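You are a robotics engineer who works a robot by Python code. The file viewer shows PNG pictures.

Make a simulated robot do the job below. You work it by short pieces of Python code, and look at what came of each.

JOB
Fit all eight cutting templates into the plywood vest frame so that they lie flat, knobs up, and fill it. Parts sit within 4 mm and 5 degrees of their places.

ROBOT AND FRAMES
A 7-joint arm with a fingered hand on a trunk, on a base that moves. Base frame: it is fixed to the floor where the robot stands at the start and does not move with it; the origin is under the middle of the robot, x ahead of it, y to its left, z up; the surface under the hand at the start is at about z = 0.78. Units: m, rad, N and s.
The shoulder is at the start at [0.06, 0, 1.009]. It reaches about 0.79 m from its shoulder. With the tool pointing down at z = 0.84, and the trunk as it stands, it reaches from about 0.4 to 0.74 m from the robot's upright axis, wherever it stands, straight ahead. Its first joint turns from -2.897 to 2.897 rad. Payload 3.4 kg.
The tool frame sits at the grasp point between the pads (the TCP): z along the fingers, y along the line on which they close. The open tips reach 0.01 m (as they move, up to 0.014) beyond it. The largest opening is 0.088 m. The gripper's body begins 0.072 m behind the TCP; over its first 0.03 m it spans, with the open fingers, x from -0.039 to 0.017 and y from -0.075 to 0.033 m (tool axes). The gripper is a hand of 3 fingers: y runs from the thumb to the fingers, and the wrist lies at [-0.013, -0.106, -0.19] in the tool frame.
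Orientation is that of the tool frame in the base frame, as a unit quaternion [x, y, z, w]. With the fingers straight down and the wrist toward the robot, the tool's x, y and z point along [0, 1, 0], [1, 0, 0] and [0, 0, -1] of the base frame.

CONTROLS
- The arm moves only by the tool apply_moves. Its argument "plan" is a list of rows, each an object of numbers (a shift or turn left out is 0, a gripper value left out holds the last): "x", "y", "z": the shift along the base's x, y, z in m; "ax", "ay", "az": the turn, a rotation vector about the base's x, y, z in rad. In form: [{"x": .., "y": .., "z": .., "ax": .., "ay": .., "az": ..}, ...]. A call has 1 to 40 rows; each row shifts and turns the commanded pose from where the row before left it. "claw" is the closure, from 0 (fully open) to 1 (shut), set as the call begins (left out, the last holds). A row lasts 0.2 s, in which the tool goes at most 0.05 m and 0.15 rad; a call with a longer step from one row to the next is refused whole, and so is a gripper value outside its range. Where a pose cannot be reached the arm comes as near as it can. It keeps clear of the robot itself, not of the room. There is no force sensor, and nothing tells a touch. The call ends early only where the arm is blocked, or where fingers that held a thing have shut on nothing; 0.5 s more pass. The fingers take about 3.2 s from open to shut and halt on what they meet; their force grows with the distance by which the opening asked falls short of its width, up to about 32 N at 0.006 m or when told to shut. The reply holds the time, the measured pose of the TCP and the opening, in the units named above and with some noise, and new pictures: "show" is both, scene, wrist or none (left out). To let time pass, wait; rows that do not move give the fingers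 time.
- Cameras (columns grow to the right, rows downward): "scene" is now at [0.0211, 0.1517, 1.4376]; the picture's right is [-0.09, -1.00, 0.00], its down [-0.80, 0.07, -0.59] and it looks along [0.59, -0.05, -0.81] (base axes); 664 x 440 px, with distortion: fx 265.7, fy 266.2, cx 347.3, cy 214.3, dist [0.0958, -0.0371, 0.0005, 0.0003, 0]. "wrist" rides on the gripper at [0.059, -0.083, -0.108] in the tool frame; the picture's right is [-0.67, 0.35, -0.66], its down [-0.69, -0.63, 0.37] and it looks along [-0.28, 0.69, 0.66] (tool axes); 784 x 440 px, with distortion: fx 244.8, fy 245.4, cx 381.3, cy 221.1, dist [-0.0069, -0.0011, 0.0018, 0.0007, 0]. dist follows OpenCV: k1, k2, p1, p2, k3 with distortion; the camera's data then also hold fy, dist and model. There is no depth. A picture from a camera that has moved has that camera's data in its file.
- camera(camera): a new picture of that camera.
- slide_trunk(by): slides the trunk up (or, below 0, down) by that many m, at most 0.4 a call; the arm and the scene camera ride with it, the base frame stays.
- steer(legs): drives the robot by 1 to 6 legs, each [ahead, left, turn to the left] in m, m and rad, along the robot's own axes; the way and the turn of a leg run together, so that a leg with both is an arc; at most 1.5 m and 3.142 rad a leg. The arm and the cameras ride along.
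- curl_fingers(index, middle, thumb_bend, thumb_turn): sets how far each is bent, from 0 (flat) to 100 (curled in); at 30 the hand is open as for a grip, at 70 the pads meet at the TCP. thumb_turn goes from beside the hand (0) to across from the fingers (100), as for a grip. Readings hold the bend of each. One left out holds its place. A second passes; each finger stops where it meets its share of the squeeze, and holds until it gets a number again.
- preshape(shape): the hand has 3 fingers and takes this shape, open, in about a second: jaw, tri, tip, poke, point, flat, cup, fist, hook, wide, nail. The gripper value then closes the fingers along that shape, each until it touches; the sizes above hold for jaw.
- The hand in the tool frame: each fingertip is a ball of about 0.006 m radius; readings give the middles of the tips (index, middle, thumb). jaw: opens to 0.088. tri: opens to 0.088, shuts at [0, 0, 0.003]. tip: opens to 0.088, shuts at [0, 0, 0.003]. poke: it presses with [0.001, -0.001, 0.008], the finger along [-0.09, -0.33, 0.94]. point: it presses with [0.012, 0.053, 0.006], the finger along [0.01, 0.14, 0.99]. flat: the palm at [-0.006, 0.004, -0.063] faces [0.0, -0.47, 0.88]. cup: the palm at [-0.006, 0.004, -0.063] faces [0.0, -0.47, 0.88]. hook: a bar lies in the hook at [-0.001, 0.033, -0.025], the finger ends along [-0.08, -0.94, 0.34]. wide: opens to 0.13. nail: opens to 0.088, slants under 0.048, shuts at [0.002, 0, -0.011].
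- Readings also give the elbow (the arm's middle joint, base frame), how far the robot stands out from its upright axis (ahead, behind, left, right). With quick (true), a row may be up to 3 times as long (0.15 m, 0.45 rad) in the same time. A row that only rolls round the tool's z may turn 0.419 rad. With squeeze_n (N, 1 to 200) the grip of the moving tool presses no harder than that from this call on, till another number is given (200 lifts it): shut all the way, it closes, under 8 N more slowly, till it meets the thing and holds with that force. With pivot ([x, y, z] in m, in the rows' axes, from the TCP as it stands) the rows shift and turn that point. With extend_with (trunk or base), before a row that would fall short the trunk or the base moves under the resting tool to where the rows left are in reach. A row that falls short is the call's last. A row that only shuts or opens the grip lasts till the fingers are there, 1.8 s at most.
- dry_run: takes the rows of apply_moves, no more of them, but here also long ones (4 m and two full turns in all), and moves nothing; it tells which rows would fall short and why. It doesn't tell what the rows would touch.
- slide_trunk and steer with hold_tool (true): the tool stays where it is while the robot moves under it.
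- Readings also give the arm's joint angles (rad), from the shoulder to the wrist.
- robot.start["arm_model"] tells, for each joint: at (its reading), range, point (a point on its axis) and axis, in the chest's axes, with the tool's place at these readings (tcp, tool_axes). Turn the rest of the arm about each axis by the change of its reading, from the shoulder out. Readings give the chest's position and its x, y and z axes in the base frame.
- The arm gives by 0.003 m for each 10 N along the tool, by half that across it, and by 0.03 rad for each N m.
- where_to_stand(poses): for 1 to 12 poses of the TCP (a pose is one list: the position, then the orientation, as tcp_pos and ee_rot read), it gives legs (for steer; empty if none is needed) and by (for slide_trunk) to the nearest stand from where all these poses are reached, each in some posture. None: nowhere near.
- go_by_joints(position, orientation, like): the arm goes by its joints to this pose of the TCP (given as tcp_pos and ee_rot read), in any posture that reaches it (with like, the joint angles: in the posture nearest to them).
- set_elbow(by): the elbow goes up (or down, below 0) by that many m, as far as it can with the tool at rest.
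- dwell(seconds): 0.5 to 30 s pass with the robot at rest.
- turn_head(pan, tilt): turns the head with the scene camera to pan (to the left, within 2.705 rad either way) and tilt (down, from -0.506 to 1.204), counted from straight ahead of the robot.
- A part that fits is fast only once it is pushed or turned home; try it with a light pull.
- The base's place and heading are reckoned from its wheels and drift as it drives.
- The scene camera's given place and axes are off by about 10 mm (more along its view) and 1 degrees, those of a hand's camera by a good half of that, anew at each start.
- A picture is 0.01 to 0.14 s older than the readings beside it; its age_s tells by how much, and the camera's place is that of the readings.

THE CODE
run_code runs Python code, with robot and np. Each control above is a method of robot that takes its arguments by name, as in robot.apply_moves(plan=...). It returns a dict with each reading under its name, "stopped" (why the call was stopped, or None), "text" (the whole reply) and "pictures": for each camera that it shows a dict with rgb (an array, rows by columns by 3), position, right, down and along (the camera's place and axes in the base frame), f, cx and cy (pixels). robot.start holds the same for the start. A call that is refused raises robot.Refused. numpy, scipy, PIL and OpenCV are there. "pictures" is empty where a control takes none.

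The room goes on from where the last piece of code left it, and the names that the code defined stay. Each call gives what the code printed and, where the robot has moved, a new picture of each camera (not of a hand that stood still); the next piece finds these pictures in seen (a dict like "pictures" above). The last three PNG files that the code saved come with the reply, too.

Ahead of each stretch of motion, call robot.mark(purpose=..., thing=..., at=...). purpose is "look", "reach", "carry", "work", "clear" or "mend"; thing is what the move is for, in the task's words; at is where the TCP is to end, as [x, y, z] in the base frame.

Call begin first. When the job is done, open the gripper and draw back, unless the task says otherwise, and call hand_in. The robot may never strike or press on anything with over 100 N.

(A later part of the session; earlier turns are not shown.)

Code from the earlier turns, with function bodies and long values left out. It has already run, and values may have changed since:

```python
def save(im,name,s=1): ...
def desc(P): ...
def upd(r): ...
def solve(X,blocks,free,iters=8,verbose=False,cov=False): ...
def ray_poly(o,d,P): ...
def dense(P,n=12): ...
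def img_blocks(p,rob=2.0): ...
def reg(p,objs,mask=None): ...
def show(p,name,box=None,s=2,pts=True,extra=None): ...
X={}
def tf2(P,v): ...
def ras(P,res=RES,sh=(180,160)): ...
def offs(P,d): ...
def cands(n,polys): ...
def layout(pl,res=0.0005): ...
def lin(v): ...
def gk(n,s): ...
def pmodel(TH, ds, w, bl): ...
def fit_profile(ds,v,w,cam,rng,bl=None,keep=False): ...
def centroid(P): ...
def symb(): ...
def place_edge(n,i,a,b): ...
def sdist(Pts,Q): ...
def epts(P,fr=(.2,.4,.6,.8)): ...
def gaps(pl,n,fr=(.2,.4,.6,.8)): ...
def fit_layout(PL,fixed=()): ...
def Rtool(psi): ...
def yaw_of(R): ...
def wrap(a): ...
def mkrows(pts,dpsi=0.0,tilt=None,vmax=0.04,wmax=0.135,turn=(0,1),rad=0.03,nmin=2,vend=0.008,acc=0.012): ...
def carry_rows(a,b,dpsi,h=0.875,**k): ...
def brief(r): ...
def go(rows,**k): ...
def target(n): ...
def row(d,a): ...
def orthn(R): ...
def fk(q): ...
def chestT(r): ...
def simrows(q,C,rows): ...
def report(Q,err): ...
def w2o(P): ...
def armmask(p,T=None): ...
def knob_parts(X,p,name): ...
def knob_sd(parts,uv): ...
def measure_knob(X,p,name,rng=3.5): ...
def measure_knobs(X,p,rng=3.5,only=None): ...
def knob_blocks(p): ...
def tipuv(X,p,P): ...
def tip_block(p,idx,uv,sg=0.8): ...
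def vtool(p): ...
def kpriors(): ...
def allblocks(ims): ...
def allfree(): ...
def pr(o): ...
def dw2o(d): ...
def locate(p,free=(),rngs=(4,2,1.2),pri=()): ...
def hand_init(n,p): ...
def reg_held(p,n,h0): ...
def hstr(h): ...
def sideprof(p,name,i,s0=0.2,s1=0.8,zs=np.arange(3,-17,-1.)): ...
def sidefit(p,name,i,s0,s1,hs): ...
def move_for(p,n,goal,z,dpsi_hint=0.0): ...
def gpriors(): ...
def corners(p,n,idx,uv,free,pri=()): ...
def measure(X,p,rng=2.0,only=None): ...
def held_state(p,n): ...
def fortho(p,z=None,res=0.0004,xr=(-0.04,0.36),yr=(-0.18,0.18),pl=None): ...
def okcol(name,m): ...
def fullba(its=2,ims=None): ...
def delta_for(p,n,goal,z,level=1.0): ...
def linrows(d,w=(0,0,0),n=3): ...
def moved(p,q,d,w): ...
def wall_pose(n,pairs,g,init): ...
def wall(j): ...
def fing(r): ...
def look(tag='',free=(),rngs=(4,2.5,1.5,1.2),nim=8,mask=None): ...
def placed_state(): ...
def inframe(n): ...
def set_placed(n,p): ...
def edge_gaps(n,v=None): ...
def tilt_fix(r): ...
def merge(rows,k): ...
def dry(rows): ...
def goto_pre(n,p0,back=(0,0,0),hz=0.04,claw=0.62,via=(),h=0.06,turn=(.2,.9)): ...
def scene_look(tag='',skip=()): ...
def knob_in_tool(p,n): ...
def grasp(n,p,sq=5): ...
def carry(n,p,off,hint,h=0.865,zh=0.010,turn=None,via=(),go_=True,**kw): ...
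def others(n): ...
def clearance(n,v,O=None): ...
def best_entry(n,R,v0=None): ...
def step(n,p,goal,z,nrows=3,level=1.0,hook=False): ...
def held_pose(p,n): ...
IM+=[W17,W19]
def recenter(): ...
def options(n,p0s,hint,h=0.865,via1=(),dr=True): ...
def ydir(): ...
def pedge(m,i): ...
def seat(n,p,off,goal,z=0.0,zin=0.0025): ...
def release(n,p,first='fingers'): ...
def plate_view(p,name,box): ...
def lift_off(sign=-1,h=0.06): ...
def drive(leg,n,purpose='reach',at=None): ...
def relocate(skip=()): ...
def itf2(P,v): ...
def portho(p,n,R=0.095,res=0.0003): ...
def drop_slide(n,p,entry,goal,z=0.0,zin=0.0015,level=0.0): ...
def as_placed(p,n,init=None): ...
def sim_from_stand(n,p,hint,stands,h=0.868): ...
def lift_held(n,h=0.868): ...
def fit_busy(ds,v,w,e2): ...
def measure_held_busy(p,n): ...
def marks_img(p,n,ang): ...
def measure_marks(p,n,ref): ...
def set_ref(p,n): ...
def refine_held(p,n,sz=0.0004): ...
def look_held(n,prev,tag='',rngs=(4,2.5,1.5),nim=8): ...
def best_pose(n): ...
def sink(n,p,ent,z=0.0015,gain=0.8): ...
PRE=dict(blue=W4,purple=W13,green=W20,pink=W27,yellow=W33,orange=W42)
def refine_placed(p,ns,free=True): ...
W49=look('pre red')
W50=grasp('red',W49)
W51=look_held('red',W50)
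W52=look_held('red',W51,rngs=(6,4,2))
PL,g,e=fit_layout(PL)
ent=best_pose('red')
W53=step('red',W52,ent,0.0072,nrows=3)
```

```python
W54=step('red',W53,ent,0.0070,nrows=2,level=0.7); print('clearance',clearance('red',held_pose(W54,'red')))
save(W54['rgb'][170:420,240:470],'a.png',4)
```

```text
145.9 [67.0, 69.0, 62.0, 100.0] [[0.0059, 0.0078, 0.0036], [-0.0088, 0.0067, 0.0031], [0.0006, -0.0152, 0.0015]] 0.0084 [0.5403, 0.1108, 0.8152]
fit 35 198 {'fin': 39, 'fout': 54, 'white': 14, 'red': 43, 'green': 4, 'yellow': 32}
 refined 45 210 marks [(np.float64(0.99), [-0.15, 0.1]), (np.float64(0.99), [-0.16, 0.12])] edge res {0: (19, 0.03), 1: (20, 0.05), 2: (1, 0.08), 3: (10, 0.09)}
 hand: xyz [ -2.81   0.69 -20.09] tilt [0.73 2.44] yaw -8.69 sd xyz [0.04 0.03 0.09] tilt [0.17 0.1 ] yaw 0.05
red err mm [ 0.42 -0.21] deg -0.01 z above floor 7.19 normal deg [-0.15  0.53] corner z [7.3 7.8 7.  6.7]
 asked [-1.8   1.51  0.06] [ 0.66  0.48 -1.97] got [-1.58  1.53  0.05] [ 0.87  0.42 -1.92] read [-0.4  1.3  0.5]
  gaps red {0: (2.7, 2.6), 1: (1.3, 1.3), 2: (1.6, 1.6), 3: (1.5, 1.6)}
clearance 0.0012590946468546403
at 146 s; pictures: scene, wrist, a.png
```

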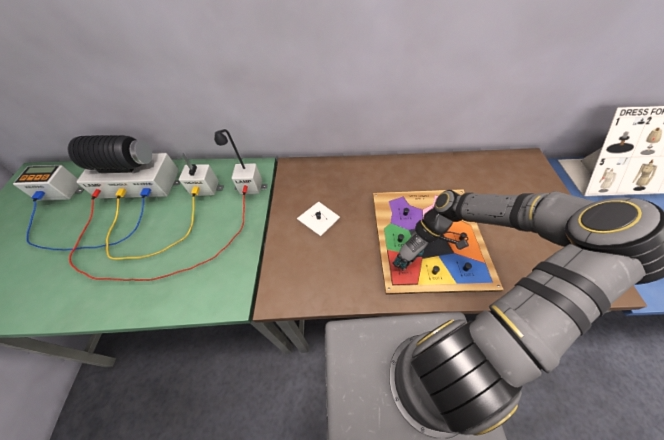

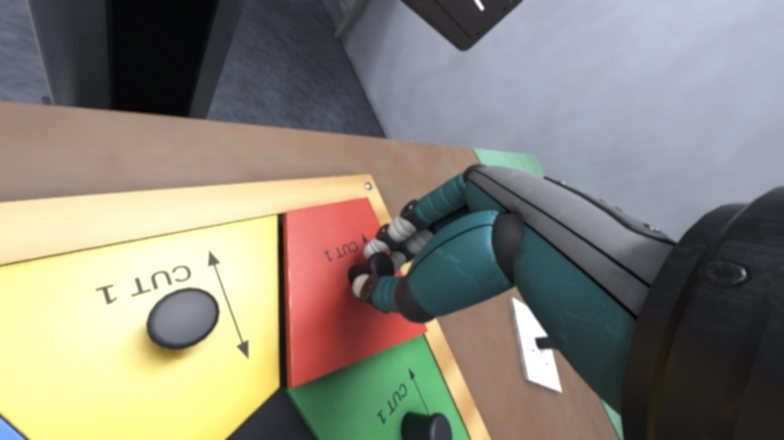

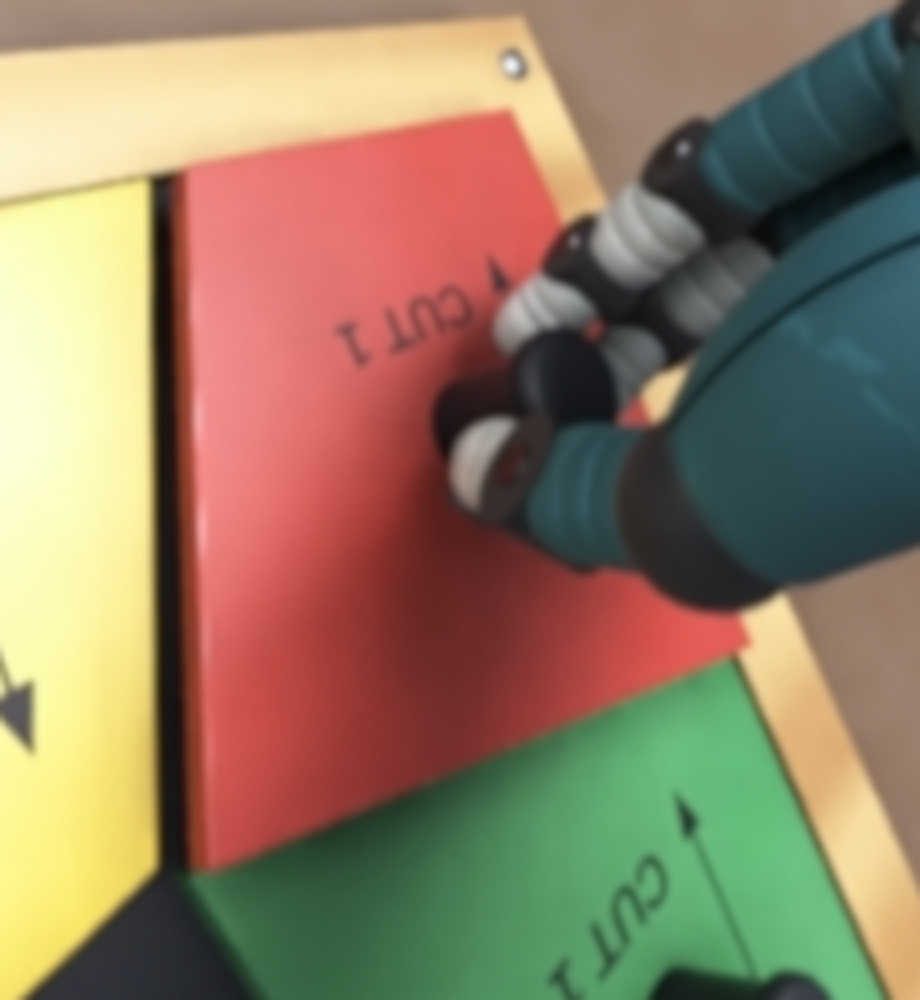

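```python
W55=sink('red',W54,ent,z=0.0002,gain=0.5)
save(W55['rgb'][170:420,240:470],'a.png',4)
```

```text
147.0 [67.0, 69.0, 62.0, 100.0] [[0.0059, 0.0078, 0.0036], [-0.0088, 0.0067, 0.0031], [0.0006, -0.0152, 0.0015]] 0.0084 [0.5384, 0.1101, 0.8091]
fit 32 178 {'fin': 40, 'fout': 55, 'white': 13, 'red': 41, 'green': 5, 'yellow': 12}
 refined 29 174 marks [(np.float64(0.99), [-0.02, 0.02]), (np.float64(0.99), [-0.01, 0.05])] edge res {0: (5, -0.08), 1: (15, 0.04), 2: (1, -0.09), 3: (10, 0.11)}
 hand: xyz [ -2.69   0.5  -20.45] tilt [0.8  2.18] yaw -8.61 sd xyz [0.1  0.07 0.12] tilt [0.35 0.23] yaw 0.10
red err mm [-0.28 -1.08] deg -0.00 z above floor 0.38 normal deg [0.02 0.32] corner z [0.6 0.7 0.1 0.2]
 asked [-0.06  0.06 -6.99] [ 0.    0.   -0.01] got [-0.83 -1.05 -6.46] [ 0.02 -0.03 -0.07] read [-1.9 -0.7 -6.1]
  gaps red {0: (1.6, 1.6), 1: (1.7, 1.7), 2: (2.5, 2.4), 3: (0.8, 0.9)}
at 147 s; pictures: scene, wrist, a.png
```

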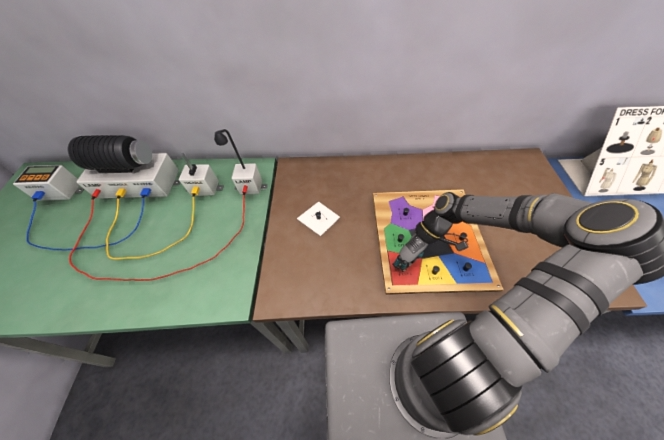

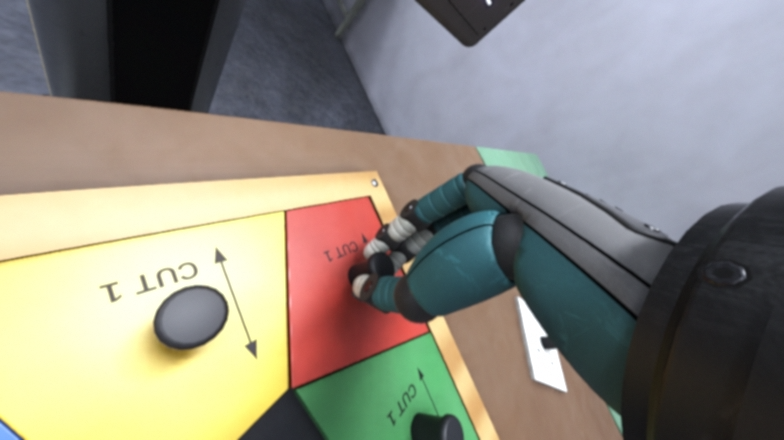

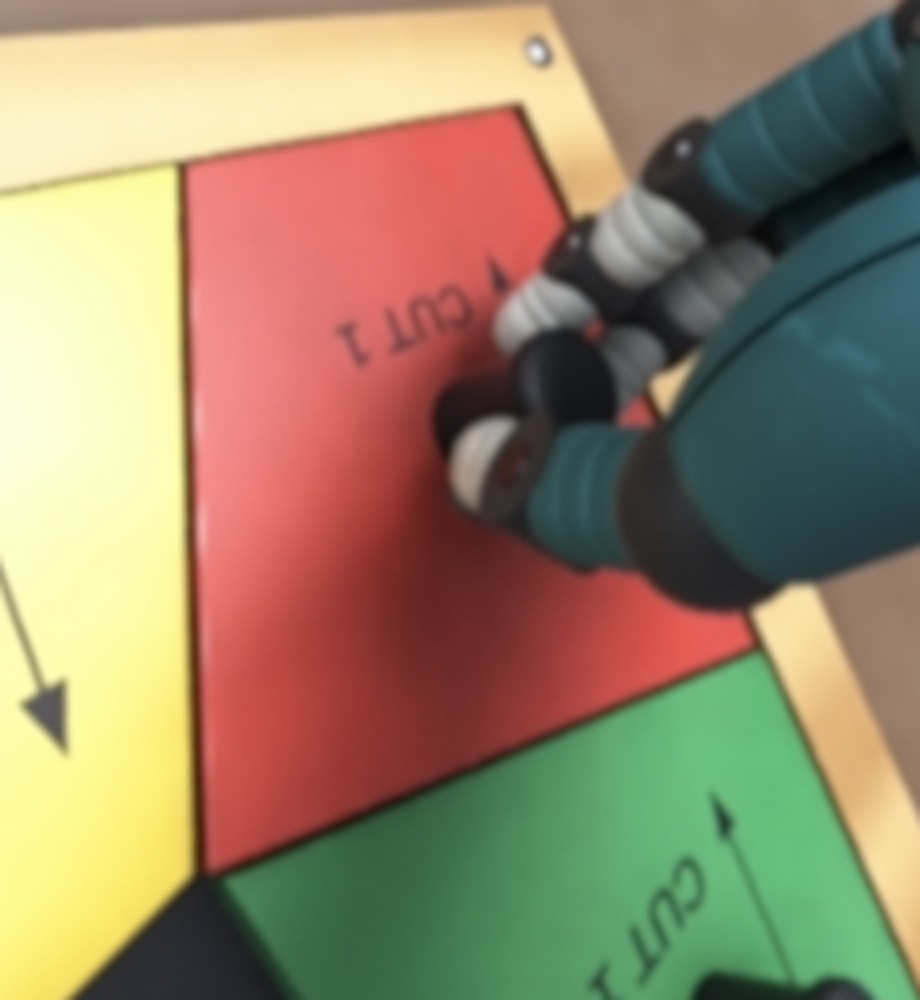

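```python
r=upd(robot.apply_moves(plan=linrows([0,.0016,-.0002],n=1))); fing(r)
W56=release('red',W55); refine_placed(W56,['red']); placed_state(); edge_gaps('red'); IM.append(W56)
entw=best_pose('white'); edge_gaps('white',entw)
options('white',(105,90),-214)
options('white',(-45,),146)
save(W56['rgb'][170:420,240:470],'a.png',4)
```

```text
147.8 [67.0, 69.0, 62.0, 100.0] [[0.0059, 0.0078, 0.0036], [-0.0088, 0.0067, 0.0031], [0.0006, -0.0152, 0.0015]] 0.0084 [0.5403, 0.112, 0.8097]
149.2 [61.0, 62.0, 63.0, 100.0] [[0.0059, 0.0151, 0.0037], [-0.0088, 0.0144, 0.0029], [0.0002, -0.0159, 0.0037]] 0.0164 [0.5405, 0.112, 0.8096]
fit (np.float64(21.42885927073544), 155) pose noise [-0.0012  0.0004 -0.0002  0.0008 -0.0032  0.0001] {'fin': 49, 'fout': 53, 'white': 13, 'red': 3, 'green': 8, 'yellow': 20}
   blue err mm [-0.71 -0.92] deg -0.22
   red err mm [0.25 0.41] deg -1.15
   orange err mm [-0.54 -0.68] deg 0.10
   purple err mm [0.7  0.47] deg -0.16
   green err mm [0.62 0.3 ] deg -0.03
   pink err mm [ 0.59 -0.36] deg -0.09
   yellow err mm [-0.76 -1.18] deg -0.01
  gaps red {0: (3.2, 2.3), 1: (2.5, 0.6), 2: (2.1, 0.0), 3: (2.0, 0.9)}
red marks [(np.float64(0.98), [0.0, 0.0]), (np.float64(0.99), [-0.0, 0.0])]
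(np.float64(17.3480426042139), 163)
   blue err mm [-0.71 -0.92] deg -0.22
   red err mm [0.09 1.28] deg -0.22
   orange err mm [-0.54 -0.68] deg 0.10
   purple err mm [0.7  0.47] deg -0.16
   green err mm [0.62 0.3 ] deg -0.03
   pink err mm [ 0.59 -0.36] deg -0.09
   yellow err mm [-0.76 -1.18] deg -0.01
  gaps red {0: (3.5, 3.7), 1: (2.2, 1.8), 2: (0.3, -0.1), 3: (1.3, 1.2)}
best pose [-0.3  -0.24  0.04] clear mm 1.59
  gaps white {0: (1.6, 1.6), 1: (2.1, 2.4), 2: (1.6, 1.6), 3: (1.7, 1.7)}
[0.7405 0.3581 0.7999] [0.6253 0.0085 0.8059] -215.2865844303958
105
 end [ 0.08  1.42  0.65  0.87 -0.01  1.03 -1.73] margin [1.69 0.64 1.61 0.59 2.46 0.96 0.87] min|q6| 0.95 maxstep 0.21 err 0.0000 n 15
 end [ 0.29  0.87  0.22  1.81  2.12 -0.99 -0.51] margin [2.32 0.64 1.91 0.35 0.72 0.97 1.27] min|q6| 0.03 maxstep 0.16 err 0.0000 n 35
every row is in reach
90
 end [ 0.16  1.31  0.64  1.12  0.04  0.75 -1.56] margin [1.69 0.75 1.61 0.59 2.46 0.97 0.87] min|q6| 0.75 maxstep 0.16 err 0.0000 n 15
 end [ 0.19  0.91  0.1   1.68  2.4  -1.05 -0.51] margin [2.48 0.75 1.92 0.39 0.46 0.91 1.44] min|q6| 0.02 maxstep 0.14 err 0.0000 n 35
every row is in reach
[0.7405 0.3581 0.7999] [0.6253 0.0085 0.8059] 144.71341556960422
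-45
 end [-0.27  1.2   0.52  1.27  1.74 -1.11 -0.96] margin [1.69 0.86 1.61 0.28 1.1  0.84 0.87] min|q6| 0.05 maxstep 0.15 err 0.0000 n 30
 end [ 1.04  1.18  0.69  1.44 -0.19  1.12 -2.18] margin [1.72 0.86 1.68 0.43 1.07 0.85 0.83] min|q6| 0.04 maxstep 0.27 err 0.0000 n 26
every row is in reach
at 149 s; pictures: scene, wrist, a.png
```

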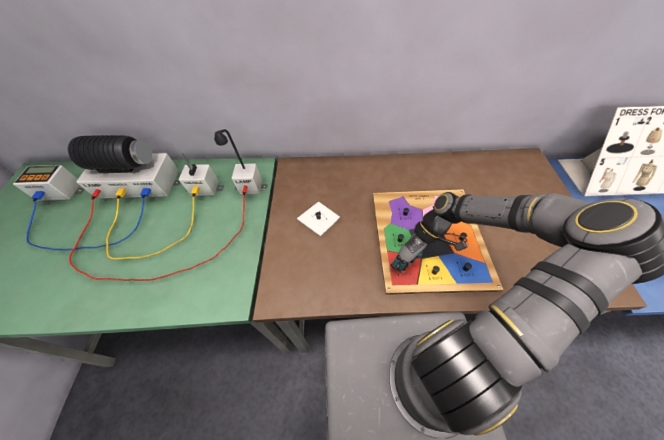

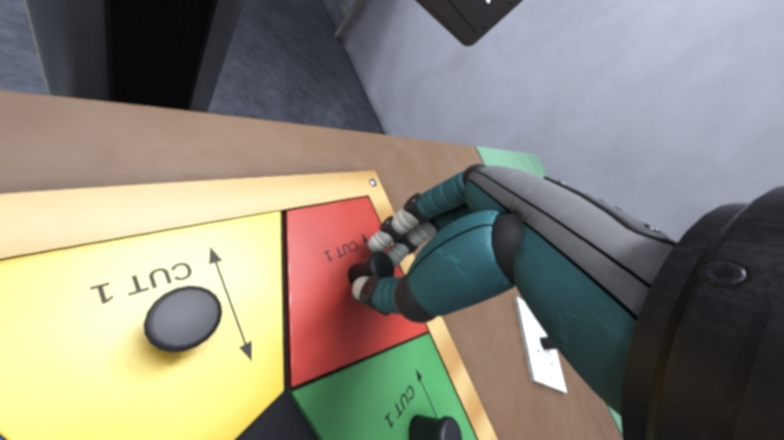

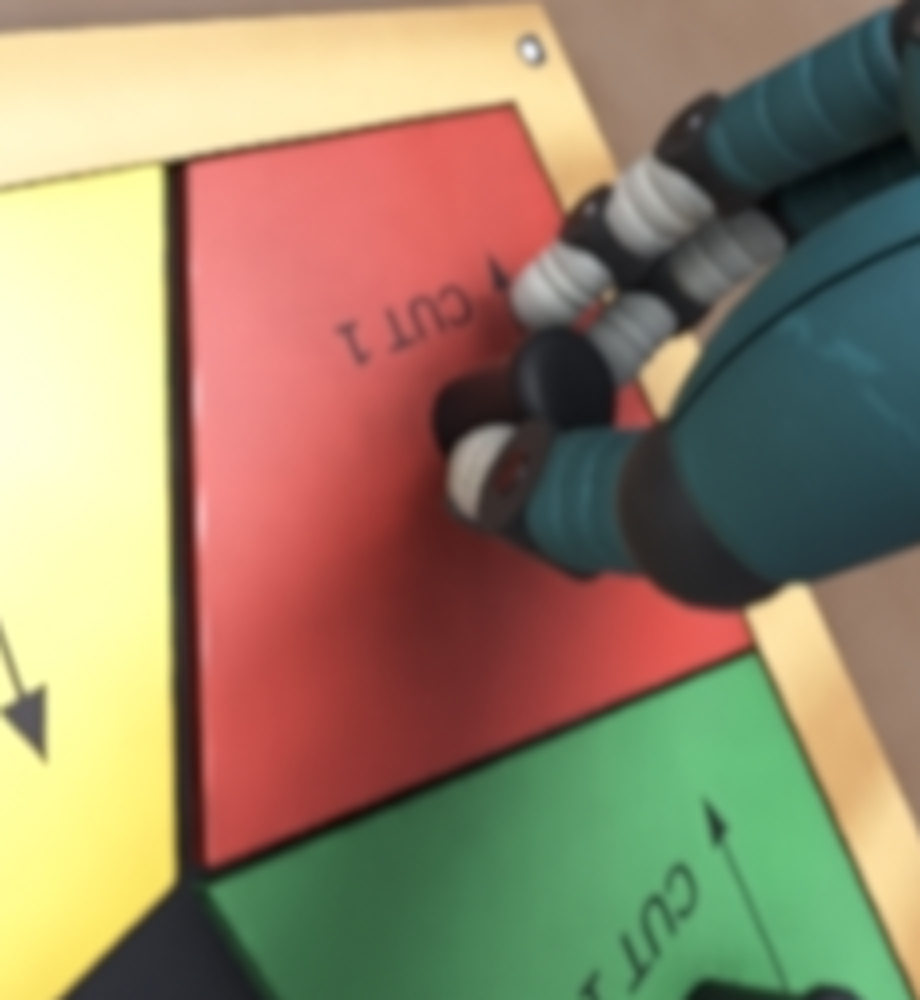

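```python
r=upd(robot.apply_moves(plan=linrows(-0.002*ydir(),n=2),claw=0.62)); fing(r)
r=goto_pre('white',100,turn=(.2,.85))
W57=look('pre white'); IM.append(W57); S57=scene_look('pre white'); PRE['white']=W57
o=fullba(1,[W57,S57]); print(o[:2],X['b_wrist_white'])
print(desc(X['white'])); print(knob_in_tool(W57,'white'))
PL,g,e=fit_layout(PL); print(g,e); placed_state()
P2=dict(PL); P2['white']=PL['white']+[0,0,np.pi]; print('turned 180:',fit_layout(P2)[1:])
show(W57,'a.png',(0,0,640,440),2.2); save(portho(W57,'white'),'b.png')
```

```text
150.0 [55.0, 55.0, 55.0, 100.0] [[0.005, 0.0216, 0.0048], [-0.0091, 0.0221, 0.0031], [-0.0001, -0.0237, 0.0032]] 0.0302 [0.5403, 0.1091, 0.81]
 end [ 0.14  1.28  0.68  1.02 -0.01  0.96 -1.63] margin [1.69 0.78 1.61 0.6  2.46 0.95 0.86] min|q6| 0.88 maxstep 0.18 err 0.0000 n 14
every row is in reach
{'clock': 153.9, 'tcp_pos': [0.7404, 0.3583, 0.8391], 'ee_rot': [-0.088, 0.996, -0.002, -0.002], 'grip_width': 0.0306, 'bend': [55.0, 55.0, 56.0, 100.0], 'fingertips': [[0.005, 0.0216, 0.0048], [-0.0091, 0.0221, 0.0031], [-0.0001, -0.0237, 0.0032]], 'joint angles': [0.215, 1.349, 0.857, 1.025, -0.23, 0.97, -1.524], 'elbow': [0.52, 0.1178, 1.1459], 'robot x, y, heading': [0.1976, 0.1406, 0.012], 'chest position': [0.198, 0.142, 1.1099]} yaw 100.1
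fit (np.float64(10.958858839973072), 48) pose noise [-0.0005 -0.0001 -0.0016  0.0017 -0.0014 -0.0014] {'white': 42}
scene (np.float64(12.462360037004153), 40) [ 0.0005 -0.      0.0002 -0.0003  0.0005 -0.0009]
(np.float64(2162.8732258795385), 9674) [0.1393]
<0:85.2> 106.7 <1:91.5> 95.7 <2:90.6> 100.9 <3:92.8> 99.7
[-0.0006  0.0009  0.0561]
0.00126405384774626 0.1078358371506411
   blue err mm [-0.73 -0.93] deg -0.19
   red err mm [-0.01  1.33] deg -0.22
   orange err mm [-0.54 -0.7 ] deg 0.08
   purple err mm [0.71 0.47] deg -0.16
   green err mm [0.63 0.3 ] deg -0.04
   pink err mm [ 0.6  -0.36] deg -0.10
   yellow err mm [-0.78 -1.2 ] deg -0.03
turned 180: (np.float64(0.0012758108999537136), np.float64(0.5105006085630396))
at 154 s; pictures: scene, wrist, a.png, b.png
```

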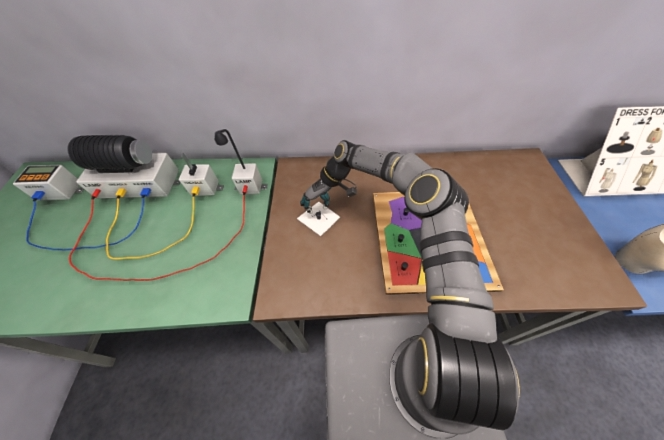

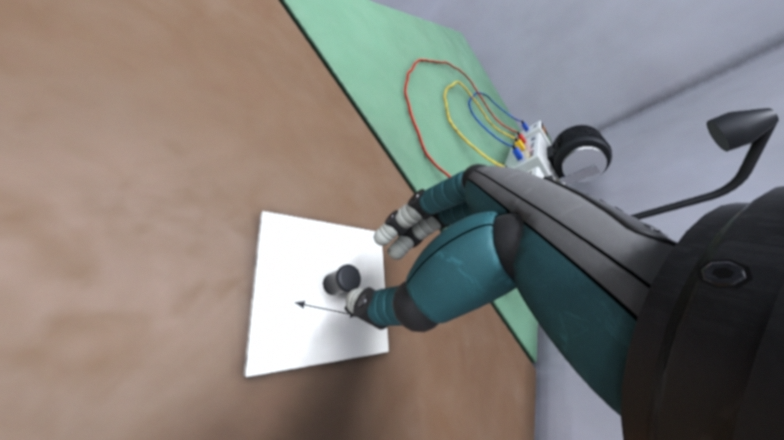

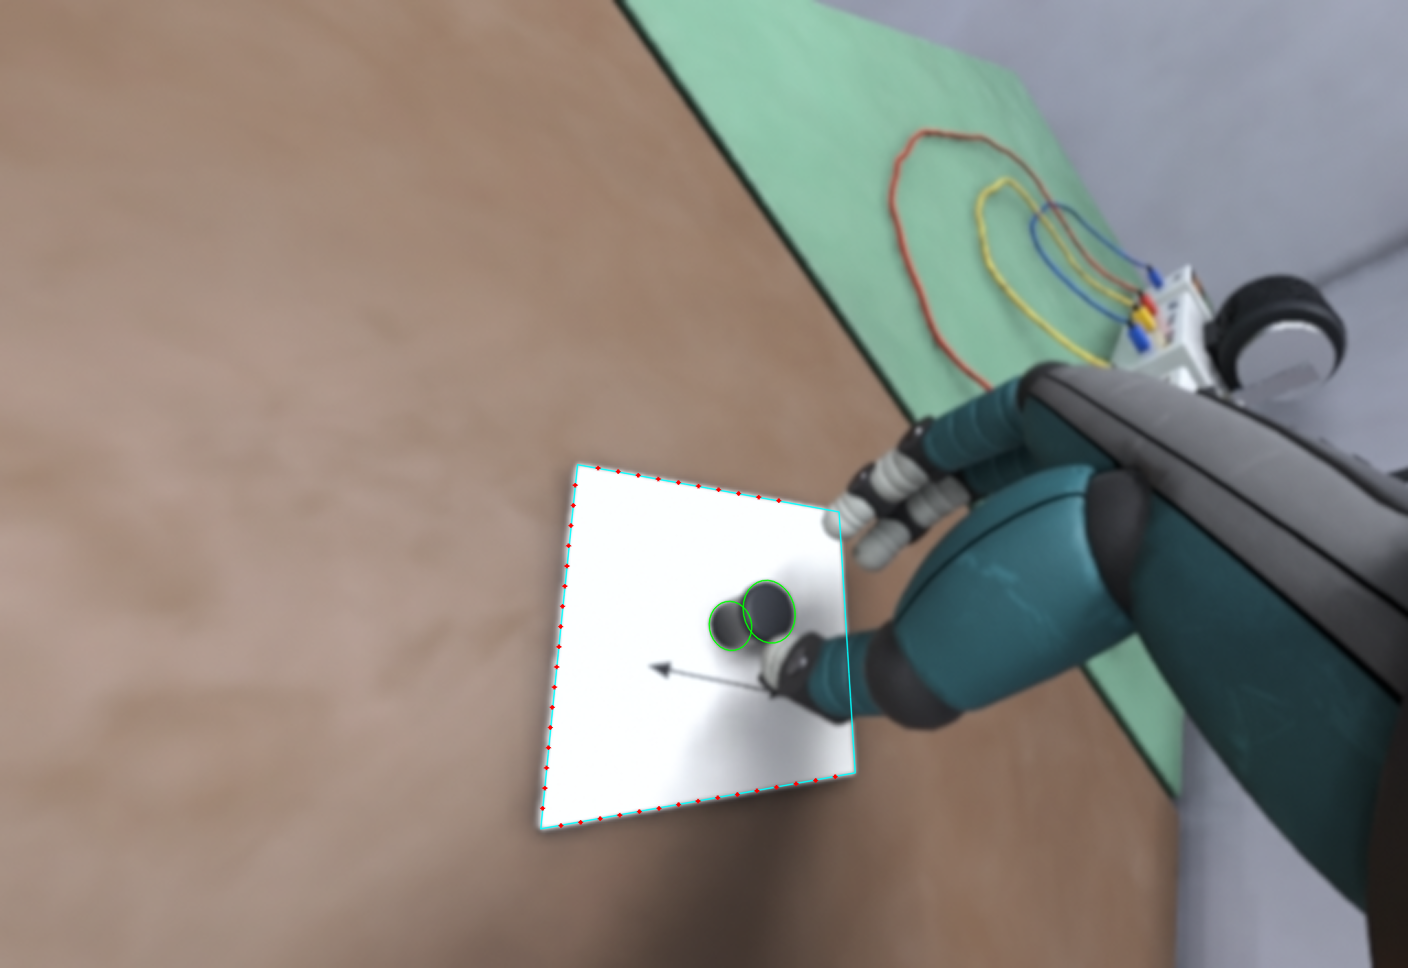

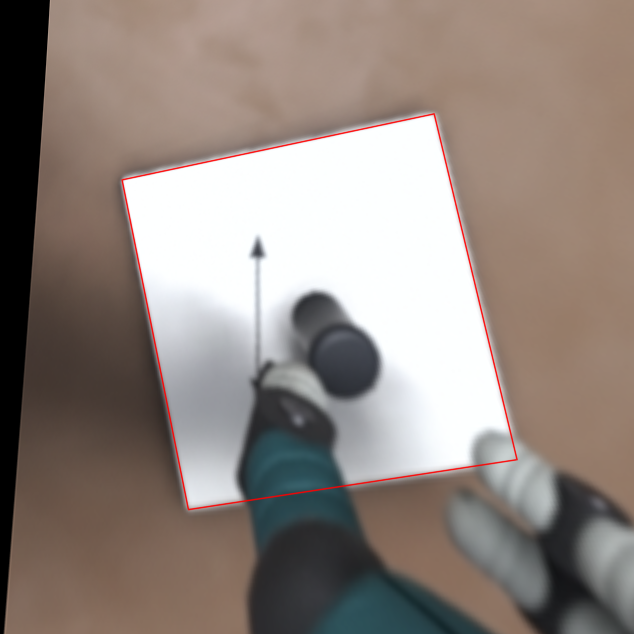

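```python
W58=grasp('white',W57); set_ref(W58,'white'); IM.append(W58)
ent=best_pose('white')
r=carry('white',W58,ent-PL['white'],-215,h=0.868,zh=0.007)
W59=look_held('white',W58,rngs=(6,4,2)); edge_gaps('white',held_pose(W59,'white'))
show(W59,'a.png',(0,0,640,440),2.2)
```

```text
descend [-0.0001  0.0008 -0.0376]
157.0 [67.0, 68.0, 64.0, 100.0] [[0.0062, 0.0067, 0.0037], [-0.0091, 0.008, 0.0029], [0.0, -0.0148, 0.0026]] 0.0056 [0.7403, 0.36, 0.801]
(np.float64(7.9887807322259485), 62) before xyz [  0.   -0.5 -18.5] tilt [0. 0.] yaw -99.40
 hand: xyz [ -1.54  -1.12 -18.99] tilt [-0.06 -0.3 ] yaw -99.07
 ref hand: xyz [ -1.54  -1.12 -18.98] tilt [-0.07 -0.28] yaw -99.07
best pose [-0.33 -0.25  0.05] clear mm 1.62
to [0.6255 0.0073 0.8196] -215.50222481618104
 end [ 0.12  0.83  0.03  1.79  2.35 -0.96 -0.61] margin [2.39 0.62 1.73 0.37 0.5  1.02 1.44] min|q6| 0.03 maxstep 0.16 err 0.0000 n 35
every row is in reach
{'clock': 164.9, 'tcp_pos': [0.6256, 0.0063, 0.821], 'ee_rot': [0.976, -0.219, 0.002, -0.002], 'grip_width': 0.0039, 'bend': [66.0, 69.0, 67.0, 100.0], 'fingertips': [[0.005, 0.0072, 0.0042], [-0.0091, 0.008, 0.0029], [0.0, -0.0148, 0.0026]], 'joint angles': [-0.047, 0.833, -0.176, 1.785, 2.524, -0.883, -0.721], 'elbow': [0.472, 0.1509, 1.2626], 'robot x, y, heading': [0.1976, 0.1406, 0.012], 'chest position': [0.1978, 0.1418, 1.1099]} yaw -115.29
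fit 123 251 {'fin': 83, 'fout': 40, 'white': 49, 'red': 6, 'orange': 10, 'purple': 11, 'green': 5, 'pink': 29, 'yellow': 6}
 refined 102 252 marks [(np.float64(0.99), [-0.32, -0.05])] edge res {0: (9, 0.16), 1: (19, 0.11), 2: (17, 0.19), 3: (2, 0.08)}
 hand: xyz [ -2.    -2.33 -19.4 ] tilt [-1.57  1.14] yaw -99.02 sd xyz [0.03 0.05 0.05] tilt [0.05 0.15] yaw 0.04
white err mm [-1.84  0.41] deg 0.36 z above floor 13.63 normal deg [ 0.64 -1.87] corner z [12.1 11.8 15.1 15.5]
  gaps white {0: (2.3, 2.9), 1: (3.3, 3.3), 2: (0.4, 1.0), 3: (0.1, 0.6)}
at 165 s; pictures: scene, wrist, a.png
```

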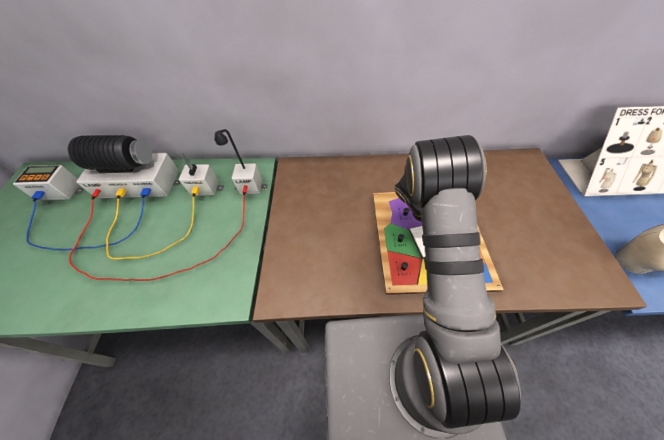

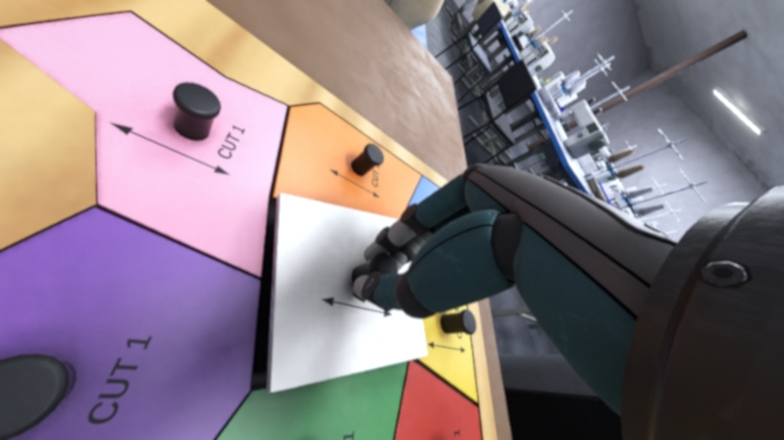

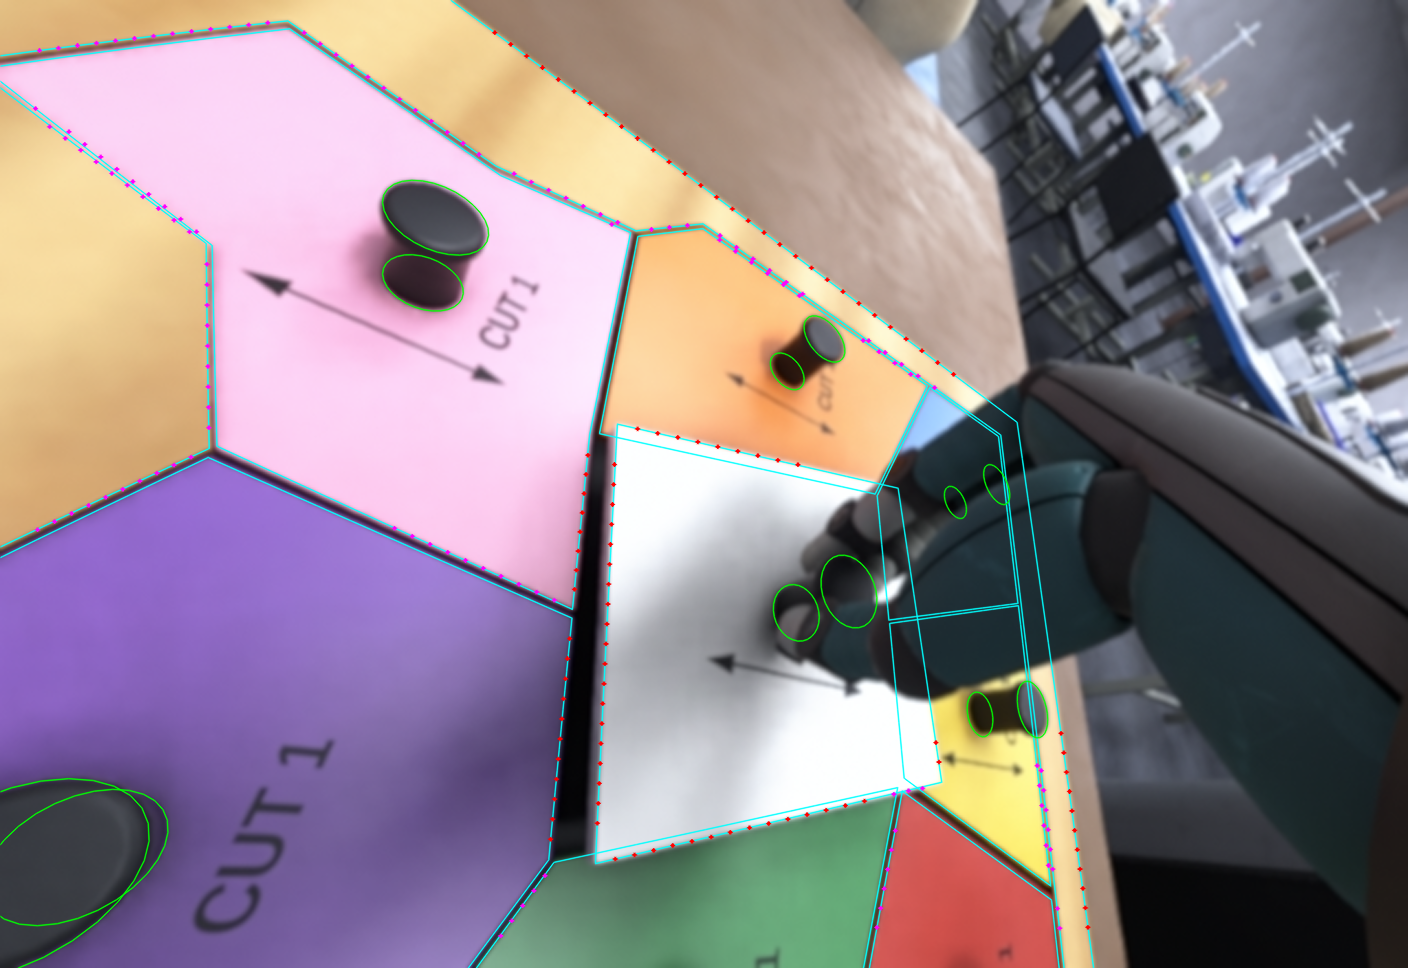

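```python
import inspect
IM.append(W59); solve(X,allblocks(IM),allfree(),3); recenter(); PL,g,e=fit_layout(PL); ent=best_pose('white')
print(ent, held_pose(W59,'white'))
W60=step('white',W59,ent,0.0065,nrows=3); print(clearance('white',held_pose(W60,'white')))
```

```text
best pose [-0.35 -0.3   0.01] clear mm 1.61
[0.1383 0.0005 2.5606] [0.1369 0.0012 2.5666]
166.1 [66.0, 68.0, 66.0, 100.0] [[0.005, 0.0078, 0.0051], [-0.0087, 0.008, 0.0046], [0.0, -0.0148, 0.0026]] 0.0038 [0.6267, 0.0067, 0.813]
fit 80 222 {'fin': 68, 'fout': 39, 'white': 47, 'red': 7, 'orange': 17, 'purple': 3, 'green': 4, 'pink': 18, 'yellow': 7}
 refined 71 217 marks [(np.float64(1.0), [-0.27, 0.01])] edge res {0: (9, 0.15), 1: (14, 0.02), 2: (17, 0.21), 3: (3, 0.14)}
 hand: xyz [ -1.88  -1.84 -19.56] tilt [-0.87  1.71] yaw -100.74 sd xyz [0.05 0.07 0.06] tilt [0.05 0.17] yaw 0.05
white err mm [ 0.21 -0.64] deg -1.75 z above floor 4.73 normal deg [-0.67 -0.03] corner z [4.2 5.4 5.3 4.1]
 asked [ 1.17 -0.11 -7.08] [-1.96 -0.61 -0.34] got [ 1.43 -0.15 -8.66] [-2.09 -0.37 -0.39] read [ 1.1  0.4 -8. ]
  gaps white {0: (2.8, -0.3), 1: (2.5, 0.7), 2: (3.7, 0.7), 3: (3.6, 0.7)}
-0.00036290963372628566
at 166 s; pictures: scene, wrist
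```

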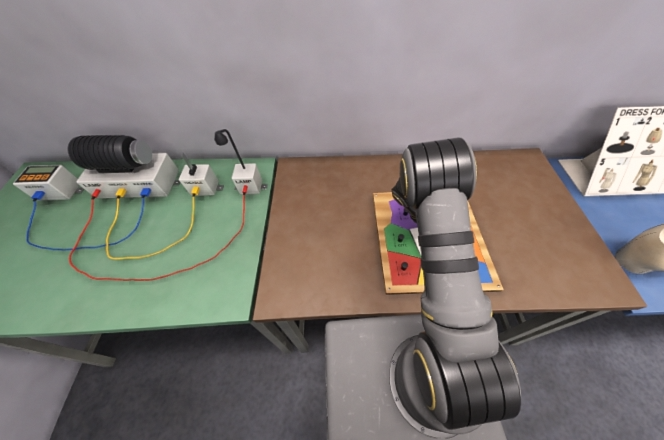

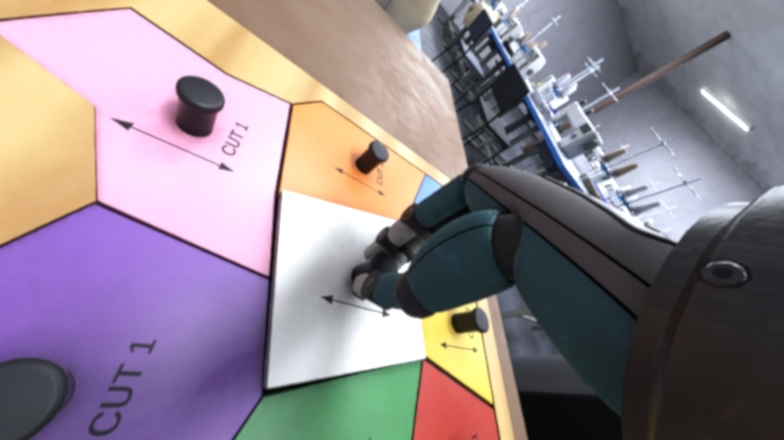

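```python
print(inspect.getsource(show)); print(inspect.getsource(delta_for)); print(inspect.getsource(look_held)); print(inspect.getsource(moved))
show(W60,'a.png',(230,160,470,420),4)
```

```text
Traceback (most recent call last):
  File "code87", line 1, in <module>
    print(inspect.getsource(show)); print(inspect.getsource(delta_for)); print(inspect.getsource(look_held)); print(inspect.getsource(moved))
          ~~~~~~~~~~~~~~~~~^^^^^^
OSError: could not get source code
at 166 s; pictures: none, as the robot has not moved
```

```python
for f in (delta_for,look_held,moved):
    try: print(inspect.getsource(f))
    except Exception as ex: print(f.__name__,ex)
show(W60,'a.png',(230,160,470,420),4)
show(W59,'b.png',(230,160,470,420),4)
```

```text
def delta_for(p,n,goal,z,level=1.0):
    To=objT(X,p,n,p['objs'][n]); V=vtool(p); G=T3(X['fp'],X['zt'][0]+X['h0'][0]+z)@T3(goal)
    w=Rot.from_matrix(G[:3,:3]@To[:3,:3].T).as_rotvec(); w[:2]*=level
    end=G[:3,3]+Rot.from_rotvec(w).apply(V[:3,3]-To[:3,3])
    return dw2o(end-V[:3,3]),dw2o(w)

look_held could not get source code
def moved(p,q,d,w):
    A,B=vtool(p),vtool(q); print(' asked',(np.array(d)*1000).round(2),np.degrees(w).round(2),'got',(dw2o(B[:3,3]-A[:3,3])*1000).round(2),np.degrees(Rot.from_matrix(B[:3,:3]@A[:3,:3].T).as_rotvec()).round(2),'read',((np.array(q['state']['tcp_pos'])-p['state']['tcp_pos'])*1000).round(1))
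at 166 s; pictures: a.png, b.png
```

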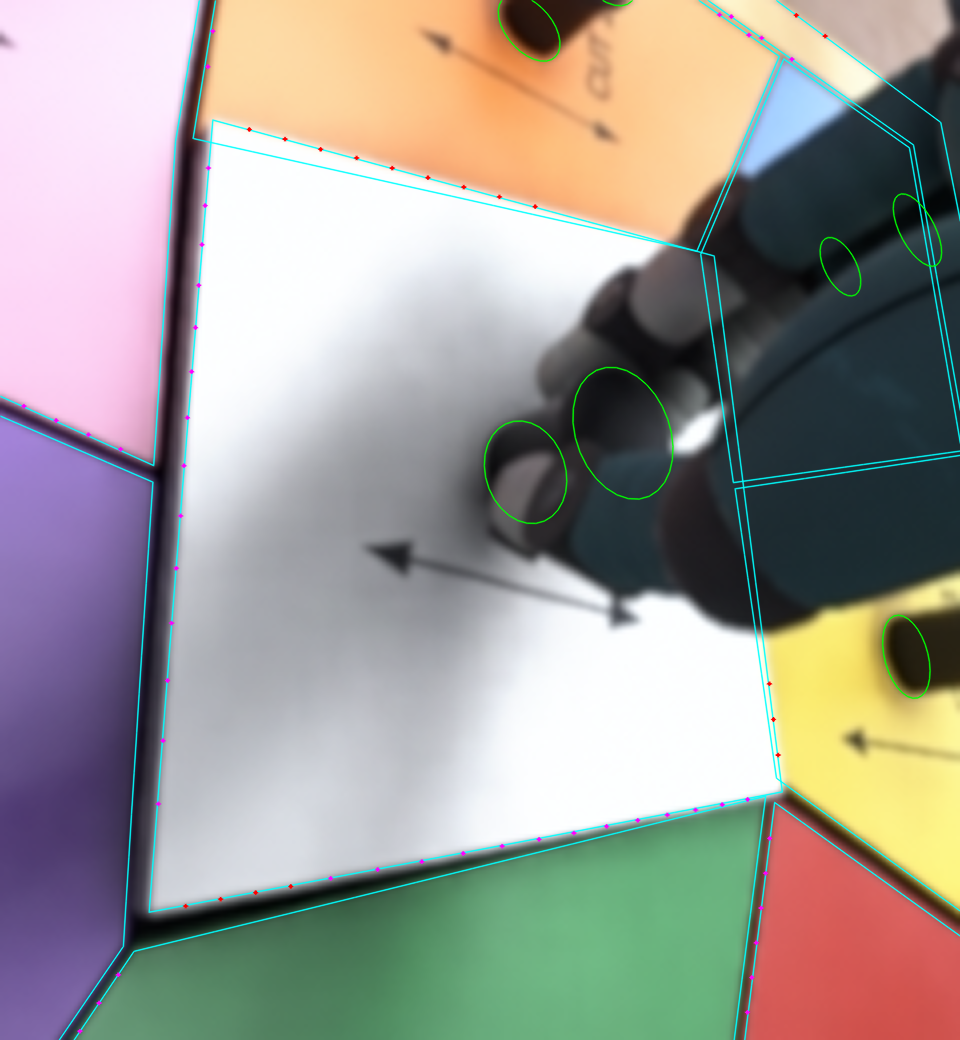

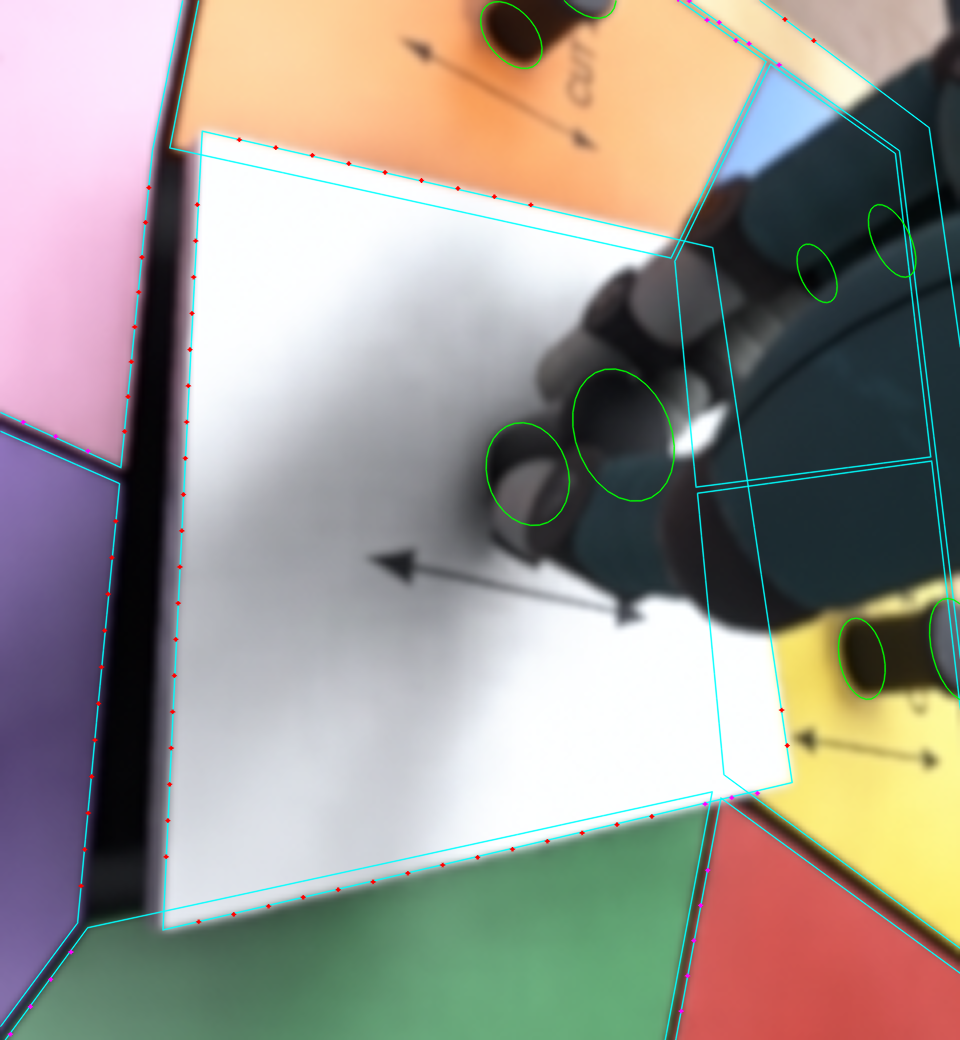

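```python
W61=step('white',W60,ent,0.0053,nrows=3,level=0.7); print(clearance('white',held_pose(W61,'white')))
show(W61,'a.png',(230,160,470,420),4)
```

```text
167.1 [66.0, 68.0, 65.0, 100.0] [[0.0057, 0.0066, 0.0053], [-0.0087, 0.008, 0.0046], [0.0, -0.0148, 0.0026]] 0.004 [0.6261, 0.0076, 0.8143]
fit 93 232 {'fin': 65, 'fout': 37, 'white': 49, 'red': 7, 'orange': 17, 'purple': 8, 'green': 5, 'pink': 24, 'yellow': 8}
 refined 87 227 marks [(np.float64(0.99), [-0.33, -0.1])] edge res {0: (9, 0.16), 1: (18, 0.13), 2: (15, 0.15), 3: (2, 0.16)}
 hand: xyz [ -1.93  -1.27 -19.31] tilt [-0.27  2.45] yaw -99.35 sd xyz [0.06 0.07 0.07] tilt [0.05 0.16] yaw 0.06
white err mm [ 0.58 -0.4 ] deg 1.25 z above floor 6.08 normal deg [-0.96 -0.46] corner z [4.9 6.8 7.2 5.4]
 asked [-0.34  0.38  0.57] [-0.01  0.47  1.76] got [0.06 0.44 1.09] [-0.    0.56  1.59] read [-0.6  0.9  1.3]
  gaps white {0: (0.2, 2.4), 1: (0.4, 2.7), 2: (0.9, 2.9), 3: (1.8, 3.1)}
0.00011063506098157691
at 167 s; pictures: scene, wrist, a.png
```

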